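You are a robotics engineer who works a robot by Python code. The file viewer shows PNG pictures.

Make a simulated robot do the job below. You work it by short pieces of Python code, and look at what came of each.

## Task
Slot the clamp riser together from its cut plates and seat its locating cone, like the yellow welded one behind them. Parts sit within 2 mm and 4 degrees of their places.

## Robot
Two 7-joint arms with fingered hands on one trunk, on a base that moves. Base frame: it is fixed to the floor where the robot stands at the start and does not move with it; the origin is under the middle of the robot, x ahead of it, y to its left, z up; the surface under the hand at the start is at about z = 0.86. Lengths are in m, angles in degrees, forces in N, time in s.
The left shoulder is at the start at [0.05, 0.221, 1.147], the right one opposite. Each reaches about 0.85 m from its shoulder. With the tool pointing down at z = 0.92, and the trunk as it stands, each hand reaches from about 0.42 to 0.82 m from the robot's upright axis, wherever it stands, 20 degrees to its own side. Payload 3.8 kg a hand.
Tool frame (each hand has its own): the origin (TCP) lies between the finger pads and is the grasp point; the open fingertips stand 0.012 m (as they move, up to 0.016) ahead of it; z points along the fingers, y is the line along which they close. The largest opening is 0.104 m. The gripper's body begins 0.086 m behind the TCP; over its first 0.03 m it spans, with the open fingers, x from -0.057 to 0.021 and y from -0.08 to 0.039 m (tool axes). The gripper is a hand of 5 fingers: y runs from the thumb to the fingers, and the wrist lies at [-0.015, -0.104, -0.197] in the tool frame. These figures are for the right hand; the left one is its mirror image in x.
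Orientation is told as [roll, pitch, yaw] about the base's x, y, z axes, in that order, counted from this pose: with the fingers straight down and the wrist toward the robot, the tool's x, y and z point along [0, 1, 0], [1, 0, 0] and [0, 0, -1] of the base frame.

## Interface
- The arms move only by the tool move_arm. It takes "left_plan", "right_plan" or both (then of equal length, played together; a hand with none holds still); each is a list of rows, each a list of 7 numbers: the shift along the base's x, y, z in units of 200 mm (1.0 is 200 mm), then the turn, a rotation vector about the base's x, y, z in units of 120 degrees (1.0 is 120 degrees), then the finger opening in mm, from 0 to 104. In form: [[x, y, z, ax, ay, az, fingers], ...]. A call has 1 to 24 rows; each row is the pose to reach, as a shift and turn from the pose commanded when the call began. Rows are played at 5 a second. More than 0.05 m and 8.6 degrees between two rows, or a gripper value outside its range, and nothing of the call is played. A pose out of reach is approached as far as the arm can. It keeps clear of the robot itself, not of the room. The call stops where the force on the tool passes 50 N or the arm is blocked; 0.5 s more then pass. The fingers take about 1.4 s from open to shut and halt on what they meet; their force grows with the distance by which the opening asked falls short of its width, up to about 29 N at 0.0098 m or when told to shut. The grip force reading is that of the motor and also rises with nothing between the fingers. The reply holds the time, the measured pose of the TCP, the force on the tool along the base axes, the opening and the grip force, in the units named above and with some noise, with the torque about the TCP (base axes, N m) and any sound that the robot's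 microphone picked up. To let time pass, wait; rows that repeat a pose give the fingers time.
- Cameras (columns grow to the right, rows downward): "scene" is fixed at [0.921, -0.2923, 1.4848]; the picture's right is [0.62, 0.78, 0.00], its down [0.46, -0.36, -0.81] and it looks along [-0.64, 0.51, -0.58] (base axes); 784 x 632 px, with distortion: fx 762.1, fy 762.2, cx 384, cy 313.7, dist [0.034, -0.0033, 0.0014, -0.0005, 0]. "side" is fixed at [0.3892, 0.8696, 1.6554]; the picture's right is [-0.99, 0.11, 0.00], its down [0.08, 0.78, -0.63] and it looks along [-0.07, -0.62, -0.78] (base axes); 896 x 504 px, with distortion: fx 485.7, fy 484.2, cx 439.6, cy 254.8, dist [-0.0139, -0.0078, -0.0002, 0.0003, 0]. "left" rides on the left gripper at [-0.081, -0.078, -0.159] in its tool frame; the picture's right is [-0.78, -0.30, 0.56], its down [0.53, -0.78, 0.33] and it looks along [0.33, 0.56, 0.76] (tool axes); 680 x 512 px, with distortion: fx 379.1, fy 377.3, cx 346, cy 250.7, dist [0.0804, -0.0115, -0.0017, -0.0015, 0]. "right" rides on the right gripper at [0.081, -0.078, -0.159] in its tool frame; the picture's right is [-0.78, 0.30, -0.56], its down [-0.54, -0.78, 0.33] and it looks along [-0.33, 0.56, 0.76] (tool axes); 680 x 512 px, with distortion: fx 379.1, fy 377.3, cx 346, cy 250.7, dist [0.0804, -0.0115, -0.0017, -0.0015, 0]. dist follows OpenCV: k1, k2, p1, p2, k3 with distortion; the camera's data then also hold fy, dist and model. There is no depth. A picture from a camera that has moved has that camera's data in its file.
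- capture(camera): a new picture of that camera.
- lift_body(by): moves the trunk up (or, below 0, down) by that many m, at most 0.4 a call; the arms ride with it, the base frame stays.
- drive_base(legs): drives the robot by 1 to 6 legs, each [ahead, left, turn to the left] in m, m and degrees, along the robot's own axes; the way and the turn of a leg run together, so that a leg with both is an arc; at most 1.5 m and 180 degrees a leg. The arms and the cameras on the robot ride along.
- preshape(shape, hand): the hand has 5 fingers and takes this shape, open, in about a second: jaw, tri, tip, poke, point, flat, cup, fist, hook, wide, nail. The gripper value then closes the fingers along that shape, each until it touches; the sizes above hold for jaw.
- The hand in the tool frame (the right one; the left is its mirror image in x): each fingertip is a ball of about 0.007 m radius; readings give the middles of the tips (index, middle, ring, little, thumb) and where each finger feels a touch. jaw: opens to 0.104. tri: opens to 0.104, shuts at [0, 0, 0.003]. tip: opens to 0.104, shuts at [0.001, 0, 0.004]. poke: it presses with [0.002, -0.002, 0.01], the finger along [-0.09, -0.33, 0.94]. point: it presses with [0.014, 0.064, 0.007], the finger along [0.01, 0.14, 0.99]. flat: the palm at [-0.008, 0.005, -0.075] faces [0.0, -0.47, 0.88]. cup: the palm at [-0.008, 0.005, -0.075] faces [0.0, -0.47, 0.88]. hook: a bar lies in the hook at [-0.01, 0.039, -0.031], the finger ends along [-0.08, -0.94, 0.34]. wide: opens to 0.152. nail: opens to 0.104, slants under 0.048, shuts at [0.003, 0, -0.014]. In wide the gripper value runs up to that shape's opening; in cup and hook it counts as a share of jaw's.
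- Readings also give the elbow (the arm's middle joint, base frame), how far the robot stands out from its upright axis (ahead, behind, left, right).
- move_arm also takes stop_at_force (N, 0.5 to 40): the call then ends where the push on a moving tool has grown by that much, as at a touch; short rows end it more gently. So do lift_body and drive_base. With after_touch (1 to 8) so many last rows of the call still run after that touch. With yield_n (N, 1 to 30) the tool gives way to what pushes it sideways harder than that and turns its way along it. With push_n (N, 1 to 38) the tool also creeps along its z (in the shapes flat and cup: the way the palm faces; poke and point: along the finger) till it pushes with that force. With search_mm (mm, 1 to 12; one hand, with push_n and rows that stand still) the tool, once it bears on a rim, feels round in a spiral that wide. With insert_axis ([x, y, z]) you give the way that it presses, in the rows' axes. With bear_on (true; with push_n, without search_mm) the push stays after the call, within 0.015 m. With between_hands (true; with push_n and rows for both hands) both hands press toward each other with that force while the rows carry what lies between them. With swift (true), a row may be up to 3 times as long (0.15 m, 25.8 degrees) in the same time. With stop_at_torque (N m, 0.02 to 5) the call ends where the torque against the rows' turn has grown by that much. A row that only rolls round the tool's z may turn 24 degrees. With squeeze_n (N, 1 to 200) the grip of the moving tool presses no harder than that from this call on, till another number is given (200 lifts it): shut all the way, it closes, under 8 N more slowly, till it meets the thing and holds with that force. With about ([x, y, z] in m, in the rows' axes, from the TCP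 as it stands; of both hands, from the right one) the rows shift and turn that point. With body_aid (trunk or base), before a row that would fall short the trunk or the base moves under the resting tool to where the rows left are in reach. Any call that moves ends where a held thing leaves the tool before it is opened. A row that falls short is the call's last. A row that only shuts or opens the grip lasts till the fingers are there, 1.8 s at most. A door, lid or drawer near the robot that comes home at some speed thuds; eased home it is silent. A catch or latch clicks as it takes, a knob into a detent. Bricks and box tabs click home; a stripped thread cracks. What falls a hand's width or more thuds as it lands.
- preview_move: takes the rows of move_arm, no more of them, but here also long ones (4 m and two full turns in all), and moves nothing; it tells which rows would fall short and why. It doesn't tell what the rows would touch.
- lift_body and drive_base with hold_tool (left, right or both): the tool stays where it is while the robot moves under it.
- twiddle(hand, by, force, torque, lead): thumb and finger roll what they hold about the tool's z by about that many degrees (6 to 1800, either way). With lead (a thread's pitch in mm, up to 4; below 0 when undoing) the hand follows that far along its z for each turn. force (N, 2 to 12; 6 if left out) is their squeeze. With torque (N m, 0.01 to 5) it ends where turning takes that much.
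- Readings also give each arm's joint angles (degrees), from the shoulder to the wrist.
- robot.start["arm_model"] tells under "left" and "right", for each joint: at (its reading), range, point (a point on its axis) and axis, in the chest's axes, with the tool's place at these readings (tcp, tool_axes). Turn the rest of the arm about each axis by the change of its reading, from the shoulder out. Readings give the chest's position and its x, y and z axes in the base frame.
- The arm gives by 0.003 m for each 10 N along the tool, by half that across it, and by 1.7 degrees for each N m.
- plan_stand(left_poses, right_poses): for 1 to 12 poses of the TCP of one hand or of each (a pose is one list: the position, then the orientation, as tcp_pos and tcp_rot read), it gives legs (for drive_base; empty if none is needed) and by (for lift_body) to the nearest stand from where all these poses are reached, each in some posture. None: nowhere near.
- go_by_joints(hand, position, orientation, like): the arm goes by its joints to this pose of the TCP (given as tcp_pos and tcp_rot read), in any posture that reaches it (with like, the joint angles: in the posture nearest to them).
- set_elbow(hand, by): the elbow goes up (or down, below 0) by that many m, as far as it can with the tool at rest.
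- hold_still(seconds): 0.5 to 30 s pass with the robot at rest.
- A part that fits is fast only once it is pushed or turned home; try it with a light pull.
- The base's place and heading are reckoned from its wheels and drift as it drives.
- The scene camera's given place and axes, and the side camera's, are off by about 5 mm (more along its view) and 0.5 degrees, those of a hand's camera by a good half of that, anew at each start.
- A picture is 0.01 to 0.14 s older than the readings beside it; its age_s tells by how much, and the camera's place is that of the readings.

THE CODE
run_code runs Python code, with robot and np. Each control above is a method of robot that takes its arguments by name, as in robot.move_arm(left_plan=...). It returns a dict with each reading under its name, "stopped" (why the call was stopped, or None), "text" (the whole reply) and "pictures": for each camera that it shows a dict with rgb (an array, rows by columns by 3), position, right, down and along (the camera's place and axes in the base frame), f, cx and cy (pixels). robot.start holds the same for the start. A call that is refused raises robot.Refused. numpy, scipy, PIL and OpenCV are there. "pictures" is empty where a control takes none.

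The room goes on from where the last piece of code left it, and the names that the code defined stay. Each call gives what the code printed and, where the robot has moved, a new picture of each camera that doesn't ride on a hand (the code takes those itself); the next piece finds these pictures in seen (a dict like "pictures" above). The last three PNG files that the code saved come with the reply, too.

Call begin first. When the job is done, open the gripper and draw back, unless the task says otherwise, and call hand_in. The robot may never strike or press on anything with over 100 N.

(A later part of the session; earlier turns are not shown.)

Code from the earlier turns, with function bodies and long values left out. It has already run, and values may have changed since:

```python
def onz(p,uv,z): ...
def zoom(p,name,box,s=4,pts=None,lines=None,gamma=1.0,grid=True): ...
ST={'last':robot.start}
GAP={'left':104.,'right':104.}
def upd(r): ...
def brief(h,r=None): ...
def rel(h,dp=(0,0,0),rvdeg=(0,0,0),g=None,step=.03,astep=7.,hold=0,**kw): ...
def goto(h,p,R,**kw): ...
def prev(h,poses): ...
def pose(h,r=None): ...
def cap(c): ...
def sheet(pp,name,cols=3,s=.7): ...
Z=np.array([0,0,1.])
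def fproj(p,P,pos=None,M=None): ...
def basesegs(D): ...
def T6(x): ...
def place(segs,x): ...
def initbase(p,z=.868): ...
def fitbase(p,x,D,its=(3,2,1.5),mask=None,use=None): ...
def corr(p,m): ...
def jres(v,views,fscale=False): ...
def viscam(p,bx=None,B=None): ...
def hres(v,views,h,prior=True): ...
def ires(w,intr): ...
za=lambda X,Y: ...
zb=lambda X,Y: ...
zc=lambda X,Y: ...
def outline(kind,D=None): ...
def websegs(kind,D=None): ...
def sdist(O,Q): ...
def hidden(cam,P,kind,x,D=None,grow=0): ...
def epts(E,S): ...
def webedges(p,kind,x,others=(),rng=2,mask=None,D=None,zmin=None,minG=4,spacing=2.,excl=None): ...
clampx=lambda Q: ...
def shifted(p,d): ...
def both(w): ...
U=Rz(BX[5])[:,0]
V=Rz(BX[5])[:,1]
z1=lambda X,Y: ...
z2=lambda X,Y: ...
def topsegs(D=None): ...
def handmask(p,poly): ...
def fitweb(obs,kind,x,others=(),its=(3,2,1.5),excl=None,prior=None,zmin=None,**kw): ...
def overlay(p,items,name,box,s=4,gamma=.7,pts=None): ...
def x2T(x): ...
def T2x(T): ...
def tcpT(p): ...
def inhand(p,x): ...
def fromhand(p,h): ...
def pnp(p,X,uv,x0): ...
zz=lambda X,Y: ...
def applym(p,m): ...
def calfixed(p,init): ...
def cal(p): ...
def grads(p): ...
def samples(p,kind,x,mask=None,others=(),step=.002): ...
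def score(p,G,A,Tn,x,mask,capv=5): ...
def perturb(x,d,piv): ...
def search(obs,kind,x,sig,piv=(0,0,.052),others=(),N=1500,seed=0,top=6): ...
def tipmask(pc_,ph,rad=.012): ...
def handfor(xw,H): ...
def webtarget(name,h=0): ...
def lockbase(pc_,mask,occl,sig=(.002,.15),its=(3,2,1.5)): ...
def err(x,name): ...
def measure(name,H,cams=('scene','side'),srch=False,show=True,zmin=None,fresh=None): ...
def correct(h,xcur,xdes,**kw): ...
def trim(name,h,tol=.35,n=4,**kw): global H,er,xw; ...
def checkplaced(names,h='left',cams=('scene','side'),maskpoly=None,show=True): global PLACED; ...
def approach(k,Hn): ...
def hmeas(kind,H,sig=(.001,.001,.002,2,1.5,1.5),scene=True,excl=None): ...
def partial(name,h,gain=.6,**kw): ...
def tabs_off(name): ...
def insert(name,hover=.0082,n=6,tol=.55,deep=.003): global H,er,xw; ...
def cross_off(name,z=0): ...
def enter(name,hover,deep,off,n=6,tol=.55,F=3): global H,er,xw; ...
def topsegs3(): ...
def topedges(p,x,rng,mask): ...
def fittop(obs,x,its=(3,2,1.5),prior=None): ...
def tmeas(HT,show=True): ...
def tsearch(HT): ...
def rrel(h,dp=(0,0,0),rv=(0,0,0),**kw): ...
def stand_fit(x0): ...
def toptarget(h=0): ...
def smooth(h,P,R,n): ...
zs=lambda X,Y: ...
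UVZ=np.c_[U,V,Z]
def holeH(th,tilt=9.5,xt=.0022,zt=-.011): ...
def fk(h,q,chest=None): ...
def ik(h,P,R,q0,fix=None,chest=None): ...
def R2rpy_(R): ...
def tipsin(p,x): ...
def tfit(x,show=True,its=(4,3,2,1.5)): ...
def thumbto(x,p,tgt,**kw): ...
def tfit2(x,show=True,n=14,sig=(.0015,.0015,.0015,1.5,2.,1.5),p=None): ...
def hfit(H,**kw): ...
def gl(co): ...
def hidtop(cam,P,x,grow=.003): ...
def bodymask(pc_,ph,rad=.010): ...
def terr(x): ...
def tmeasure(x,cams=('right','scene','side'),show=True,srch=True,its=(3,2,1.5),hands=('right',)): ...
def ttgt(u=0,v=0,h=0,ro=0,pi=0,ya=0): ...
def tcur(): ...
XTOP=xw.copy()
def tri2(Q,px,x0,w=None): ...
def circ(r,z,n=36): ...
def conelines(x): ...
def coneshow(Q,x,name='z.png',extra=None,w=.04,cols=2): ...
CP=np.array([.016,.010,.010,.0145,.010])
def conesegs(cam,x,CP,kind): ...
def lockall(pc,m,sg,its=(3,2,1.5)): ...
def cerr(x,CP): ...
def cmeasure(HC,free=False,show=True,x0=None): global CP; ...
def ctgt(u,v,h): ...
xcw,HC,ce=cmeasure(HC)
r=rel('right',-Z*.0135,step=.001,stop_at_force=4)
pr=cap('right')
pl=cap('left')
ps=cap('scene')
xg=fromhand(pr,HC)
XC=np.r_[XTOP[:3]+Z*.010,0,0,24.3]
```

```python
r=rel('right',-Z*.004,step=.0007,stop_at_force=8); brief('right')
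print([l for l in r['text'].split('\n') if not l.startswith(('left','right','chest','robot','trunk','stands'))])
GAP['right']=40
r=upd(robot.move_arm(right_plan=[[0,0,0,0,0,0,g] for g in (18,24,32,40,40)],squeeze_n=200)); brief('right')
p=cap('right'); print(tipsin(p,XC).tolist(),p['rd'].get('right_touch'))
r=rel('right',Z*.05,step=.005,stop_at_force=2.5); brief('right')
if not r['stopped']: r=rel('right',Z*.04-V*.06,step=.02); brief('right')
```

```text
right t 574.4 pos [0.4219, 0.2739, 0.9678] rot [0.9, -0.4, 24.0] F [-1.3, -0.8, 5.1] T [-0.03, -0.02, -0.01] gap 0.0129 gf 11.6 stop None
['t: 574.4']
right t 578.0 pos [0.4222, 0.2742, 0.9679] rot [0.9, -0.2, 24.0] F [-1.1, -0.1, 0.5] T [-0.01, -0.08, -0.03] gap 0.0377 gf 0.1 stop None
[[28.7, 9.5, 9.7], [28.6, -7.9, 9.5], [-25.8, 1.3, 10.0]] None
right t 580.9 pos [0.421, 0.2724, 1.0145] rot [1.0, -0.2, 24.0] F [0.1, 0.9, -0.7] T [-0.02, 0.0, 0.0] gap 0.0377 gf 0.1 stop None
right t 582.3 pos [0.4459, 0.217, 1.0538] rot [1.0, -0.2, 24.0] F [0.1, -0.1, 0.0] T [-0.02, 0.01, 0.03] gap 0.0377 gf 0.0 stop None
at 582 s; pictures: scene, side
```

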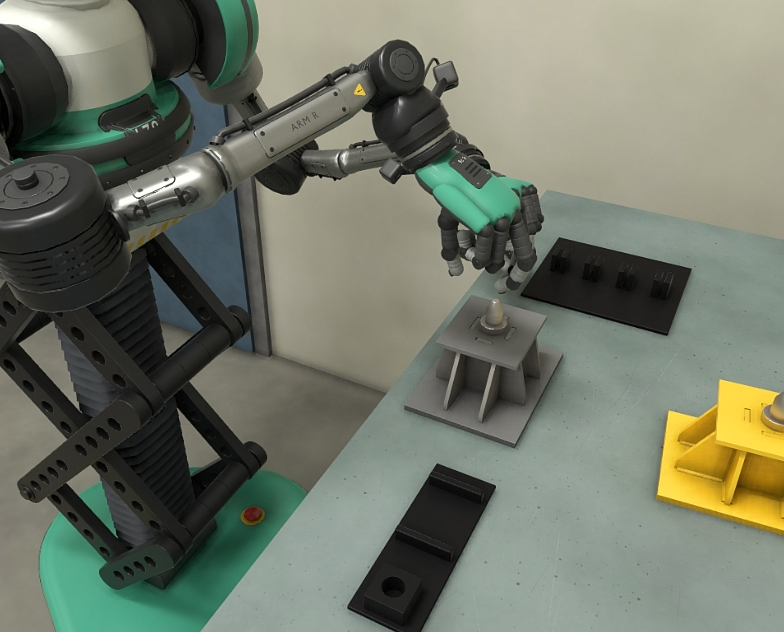

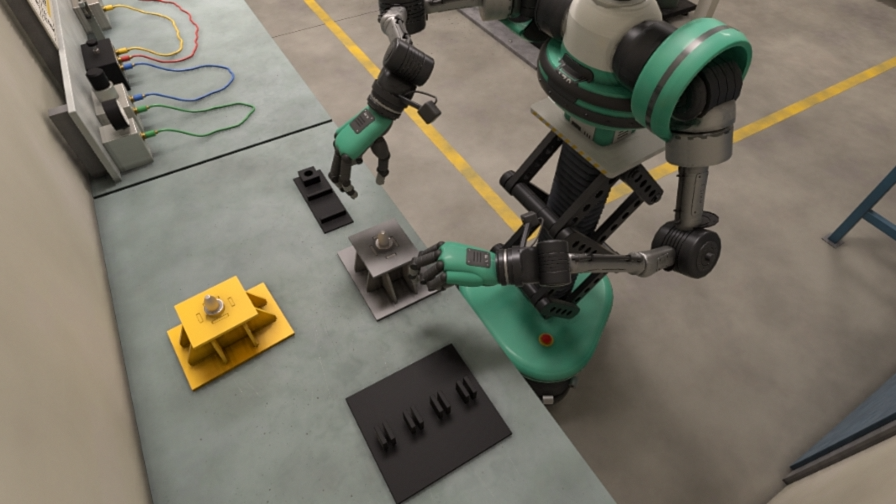

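```python
xw,_,er=tmeasure(ttgt(0,0,0),cams=('right','left','scene'),srch=False,hands=('right','left'),show=False)
Q=ST['tq']; XC=np.r_[xw[:3]+Z*.010,0,0,24.3]
tp=[fproj(q,XC[:3]+Z*.03)[0] for q in Q]; print(tp)
coneshow(Q,XC,w=.045,cols=3,name='z.png')
pl=ST['tpics']['left']; zoom(pl,'a.png',(290,120,680,480),2.6,gamma=.65)
pd=cal(cap('side'))
for nm,px in dict(sample=[(173.7,305.7),(235.3,275),(257.3,313),(193,347.5)]).items():
    W=onz(pd,np.array(px),.9455); print(np.round(W,3),np.round(np.linalg.norm(W-np.roll(W,1,0),axis=1)*1e3))
```

```text
ERR(u,v,h|roll,pitch,yaw) [-0.07 -0.24  0.21  0.15  0.13  0.03] res 0.19 [(389, 453), (615, 449), (240, 206)]
[array([204.7561, 296.9153]), array([449.4305, 161.0201]), array([495.1659, 300.5226])]
[[0.79  0.369 0.946]
 [0.693 0.313 0.946]
 [0.643 0.399 0.946]
 [0.74  0.455 0.946]] [100. 112. 100. 112.]
at 583 s; pictures: scene, side, z.png, a.png
```

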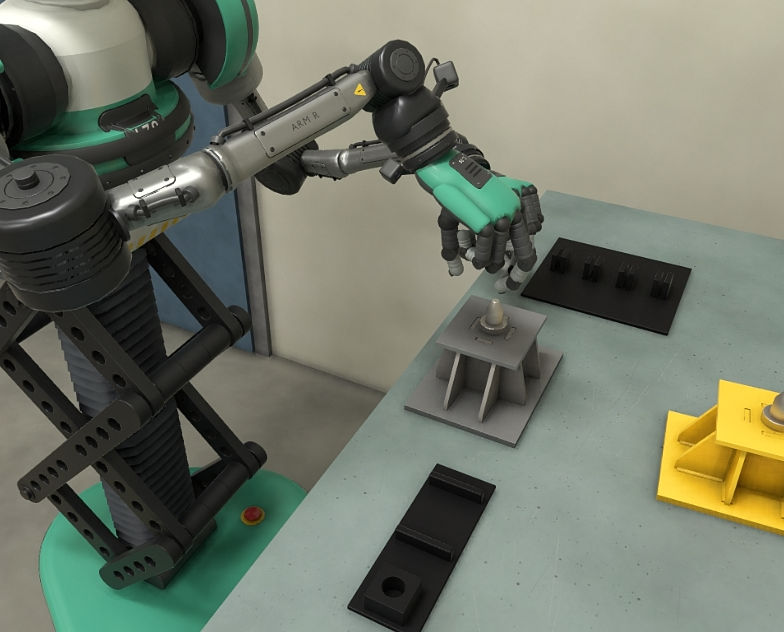

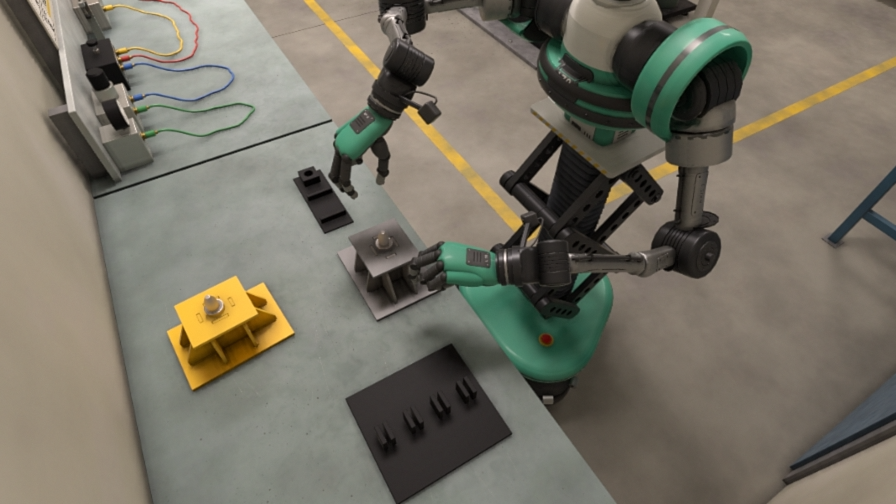

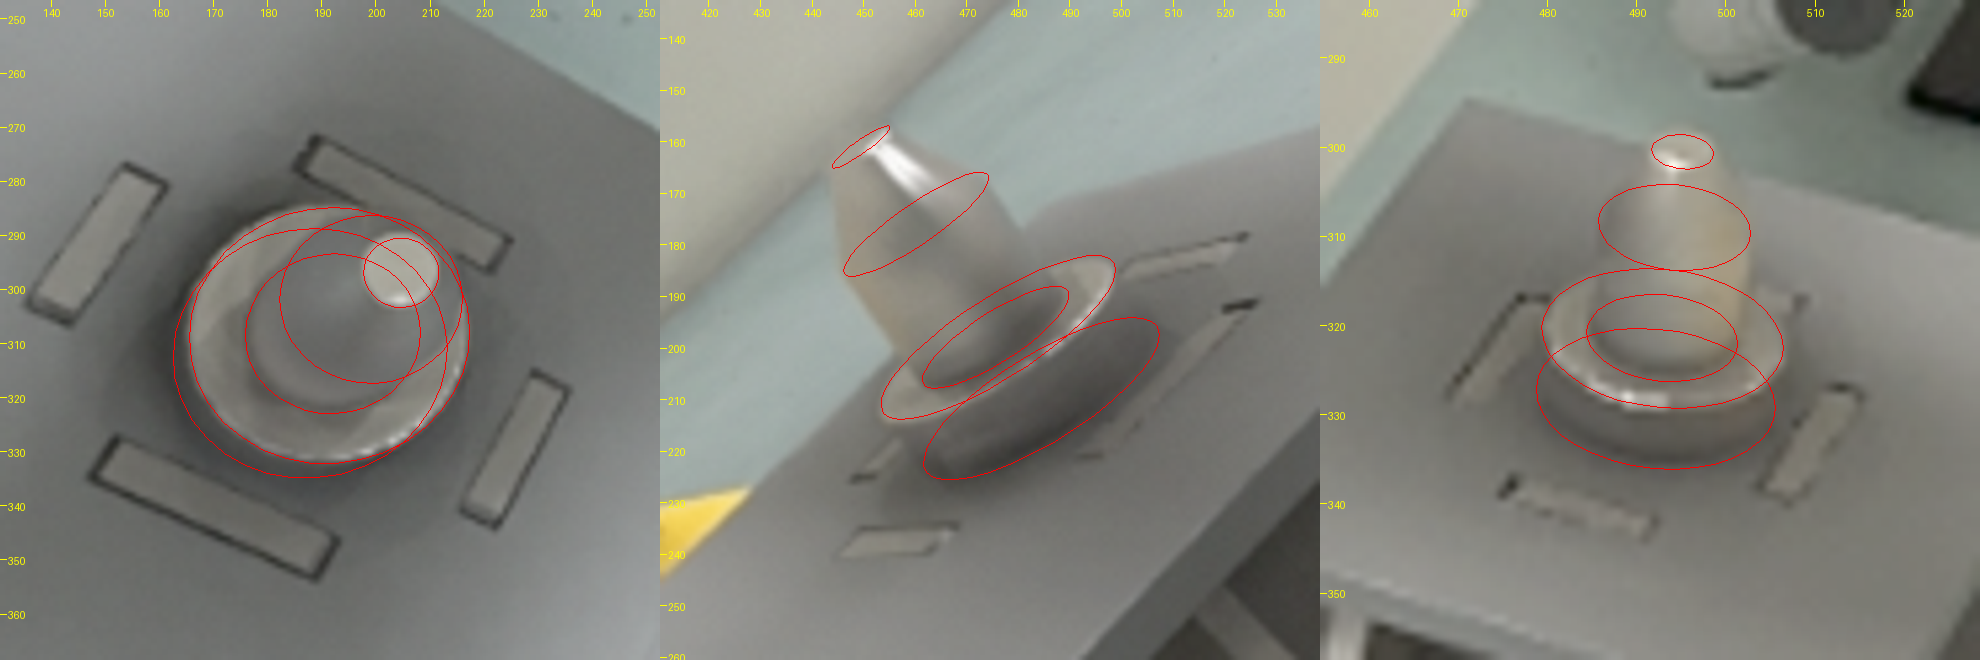

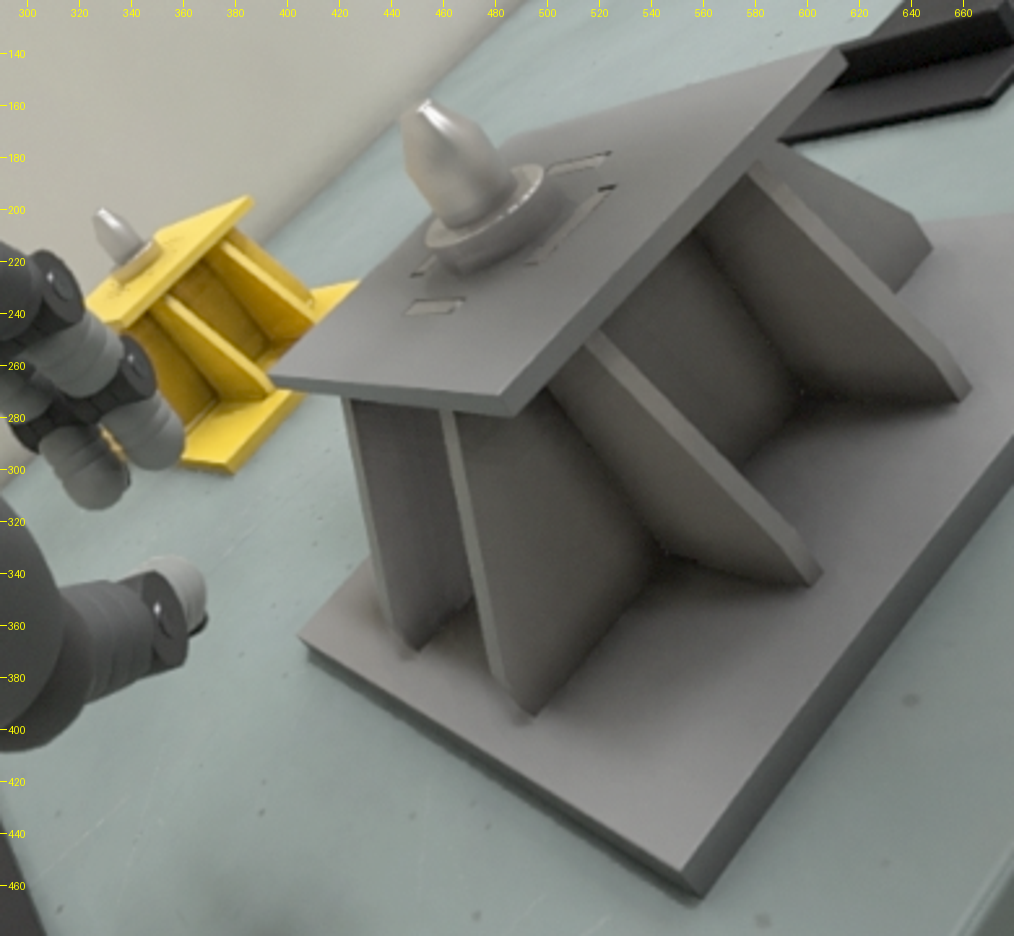

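```python
tl,Rl=pose('left'); tr,Rr=pose('right')
a=prev('left',[(tl+V*.08+Z*.06,Rl),(np.array([.26,.526,1.08]),[0,0,24])]); b=prev('right',[(tr-V*.2-U*.05+Z*.04,Rr)])
if 'every row' in a['text']:
    r=rel('left',V*.08+Z*.06,step=.02); r=goto('left',[.26,.526,1.08],[0,0,24],g=80); brief('left')
if 'every row' in b['text']:
    r=rel('right',-V*.2-U*.05+Z*.04,g=80); brief('right')
r=upd(robot.hold_still(seconds=3))
xw,_,er=tmeasure(ttgt(0,0,0),cams=('scene','side'),srch=False,hands=('right','left'),show=False)
print(np.round(ST['tz'][6:].reshape(-1,6)*[1e3,1e3,1e3,1,1,1],2))
sheet([robot.start['pictures']['scene'],ST['tpics']['scene']],'z.png',cols=2,s=1)
sheet([robot.start['pictures']['side'],ST['tpics']['side']],'a.png',cols=2,s=1)
```

```text
every row is in reach
left fingertips at the last pose, as now bent (base frame): [[0.278, 0.524, 1.076], [0.272, 0.538, 1.075], [0.245, 0.545, 1.134], [0.239, 0.556, 1.141], [0.247, 0.518, 1.076]]
every row is in reach
right fingertips at the last pose, as now bent (base frame): [[0.504, 0.034, 1.091], [0.512, 0.017, 1.09], [0.487, -0.012, 1.15], [0.491, -0.024, 1.156], [0.458, 0.003, 1.091]]
left t 587.3 pos [0.2612, 0.5216, 1.0791] rot [-0.1, 0.3, 23.9] F [0.1, 0.8, -0.5] T [-0.02, 0.01, 0.04] gap 0.0784 gf 0.1 stop None
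right t 589.4 pos [0.484, 0.0146, 1.095] rot [1.0, -0.2, 24.1] F [-0.4, 0.5, -0.3] T [0.02, 0.03, 0.02] gap 0.0813 gf 0.2 stop None
ERR(u,v,h|roll,pitch,yaw) [-0.09  0.11  0.54 -0.09 -0.09  0.14] res 0.14 [(246, 168), (153, 111)]
[[-0.44 -0.59 -3.05  0.01  0.    0.13]
 [ 0.04 -0.37 -2.88  0.01  0.   -0.01]]
at 593 s; pictures: scene, side, z.png, a.png
```

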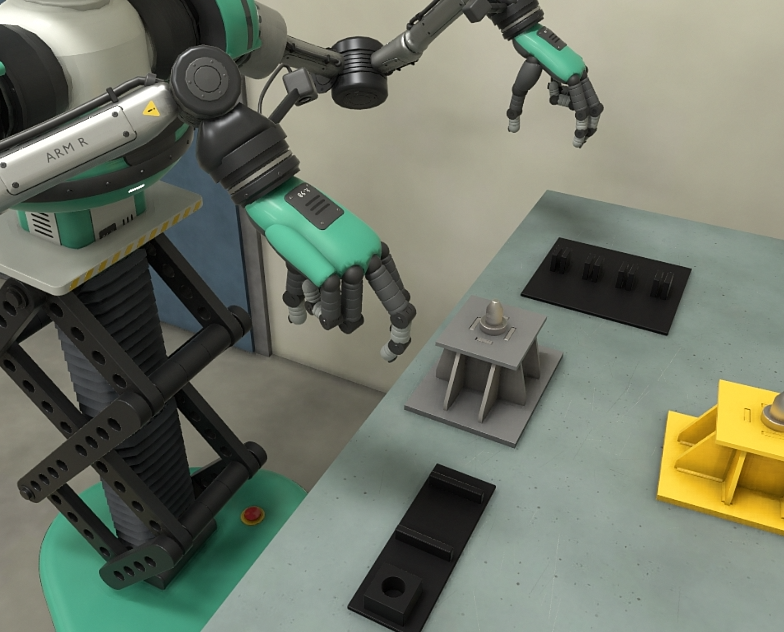

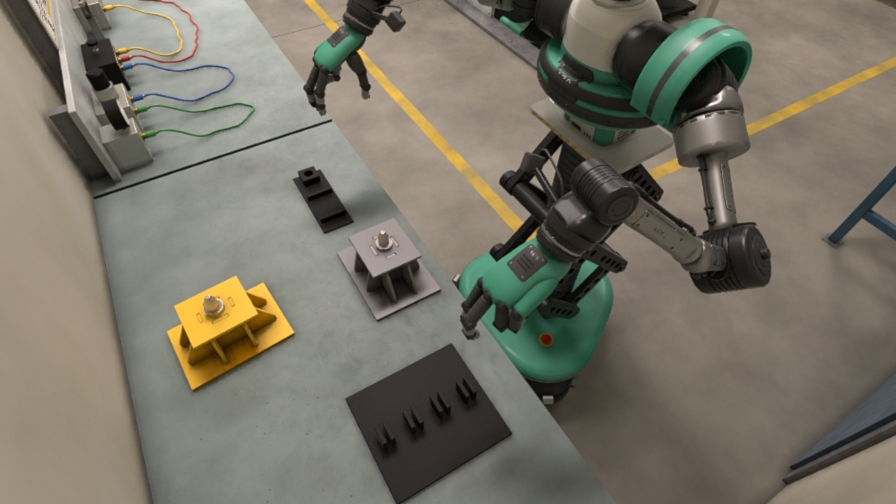

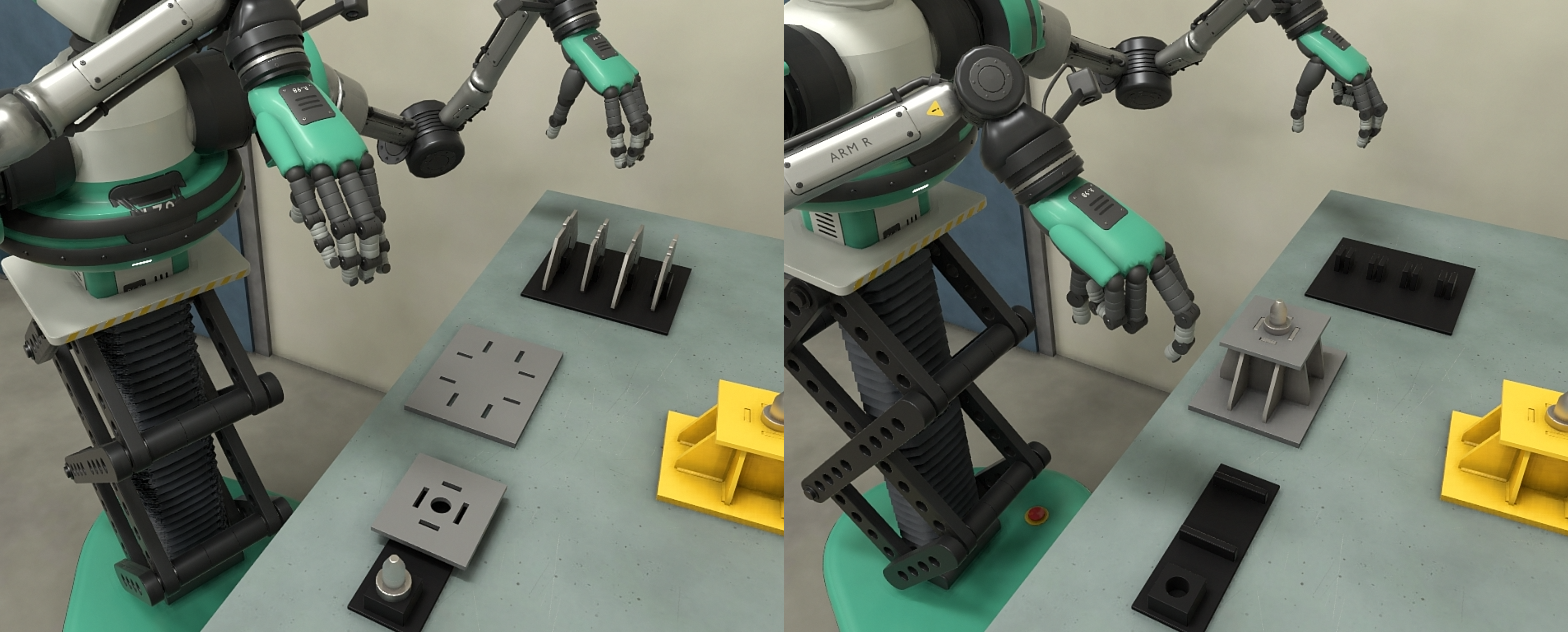

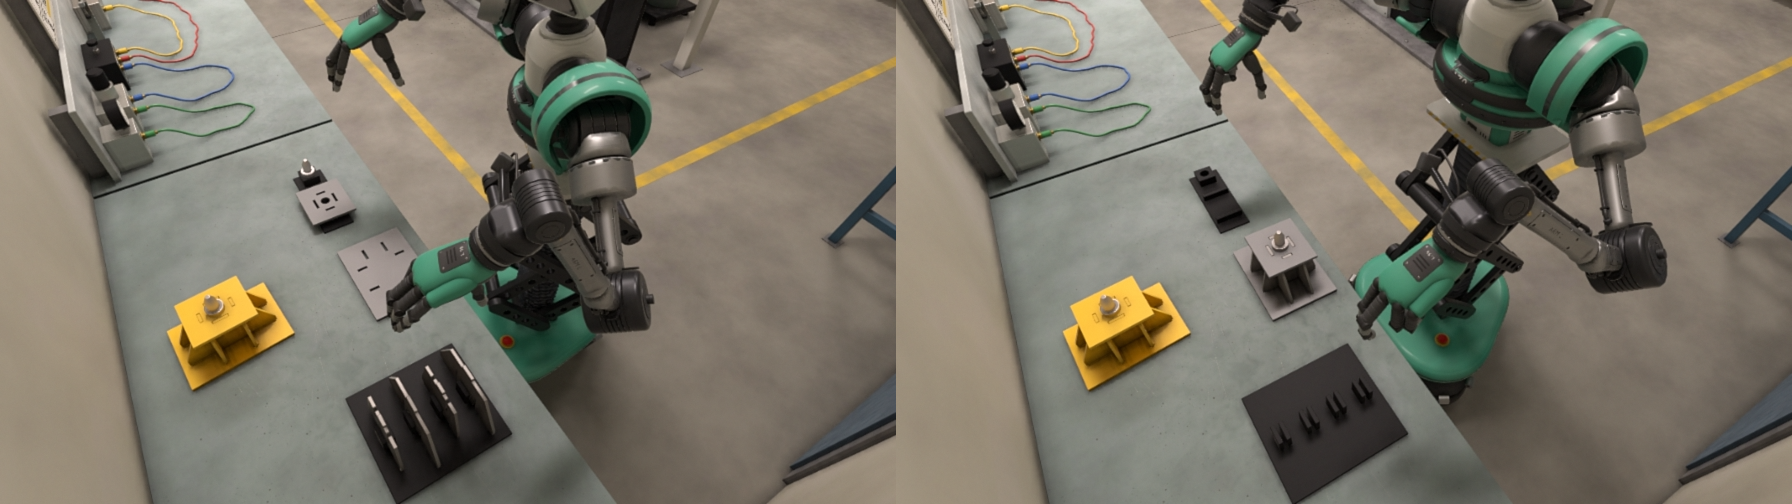

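Request:
hand_in()

```text
Handed in.
```

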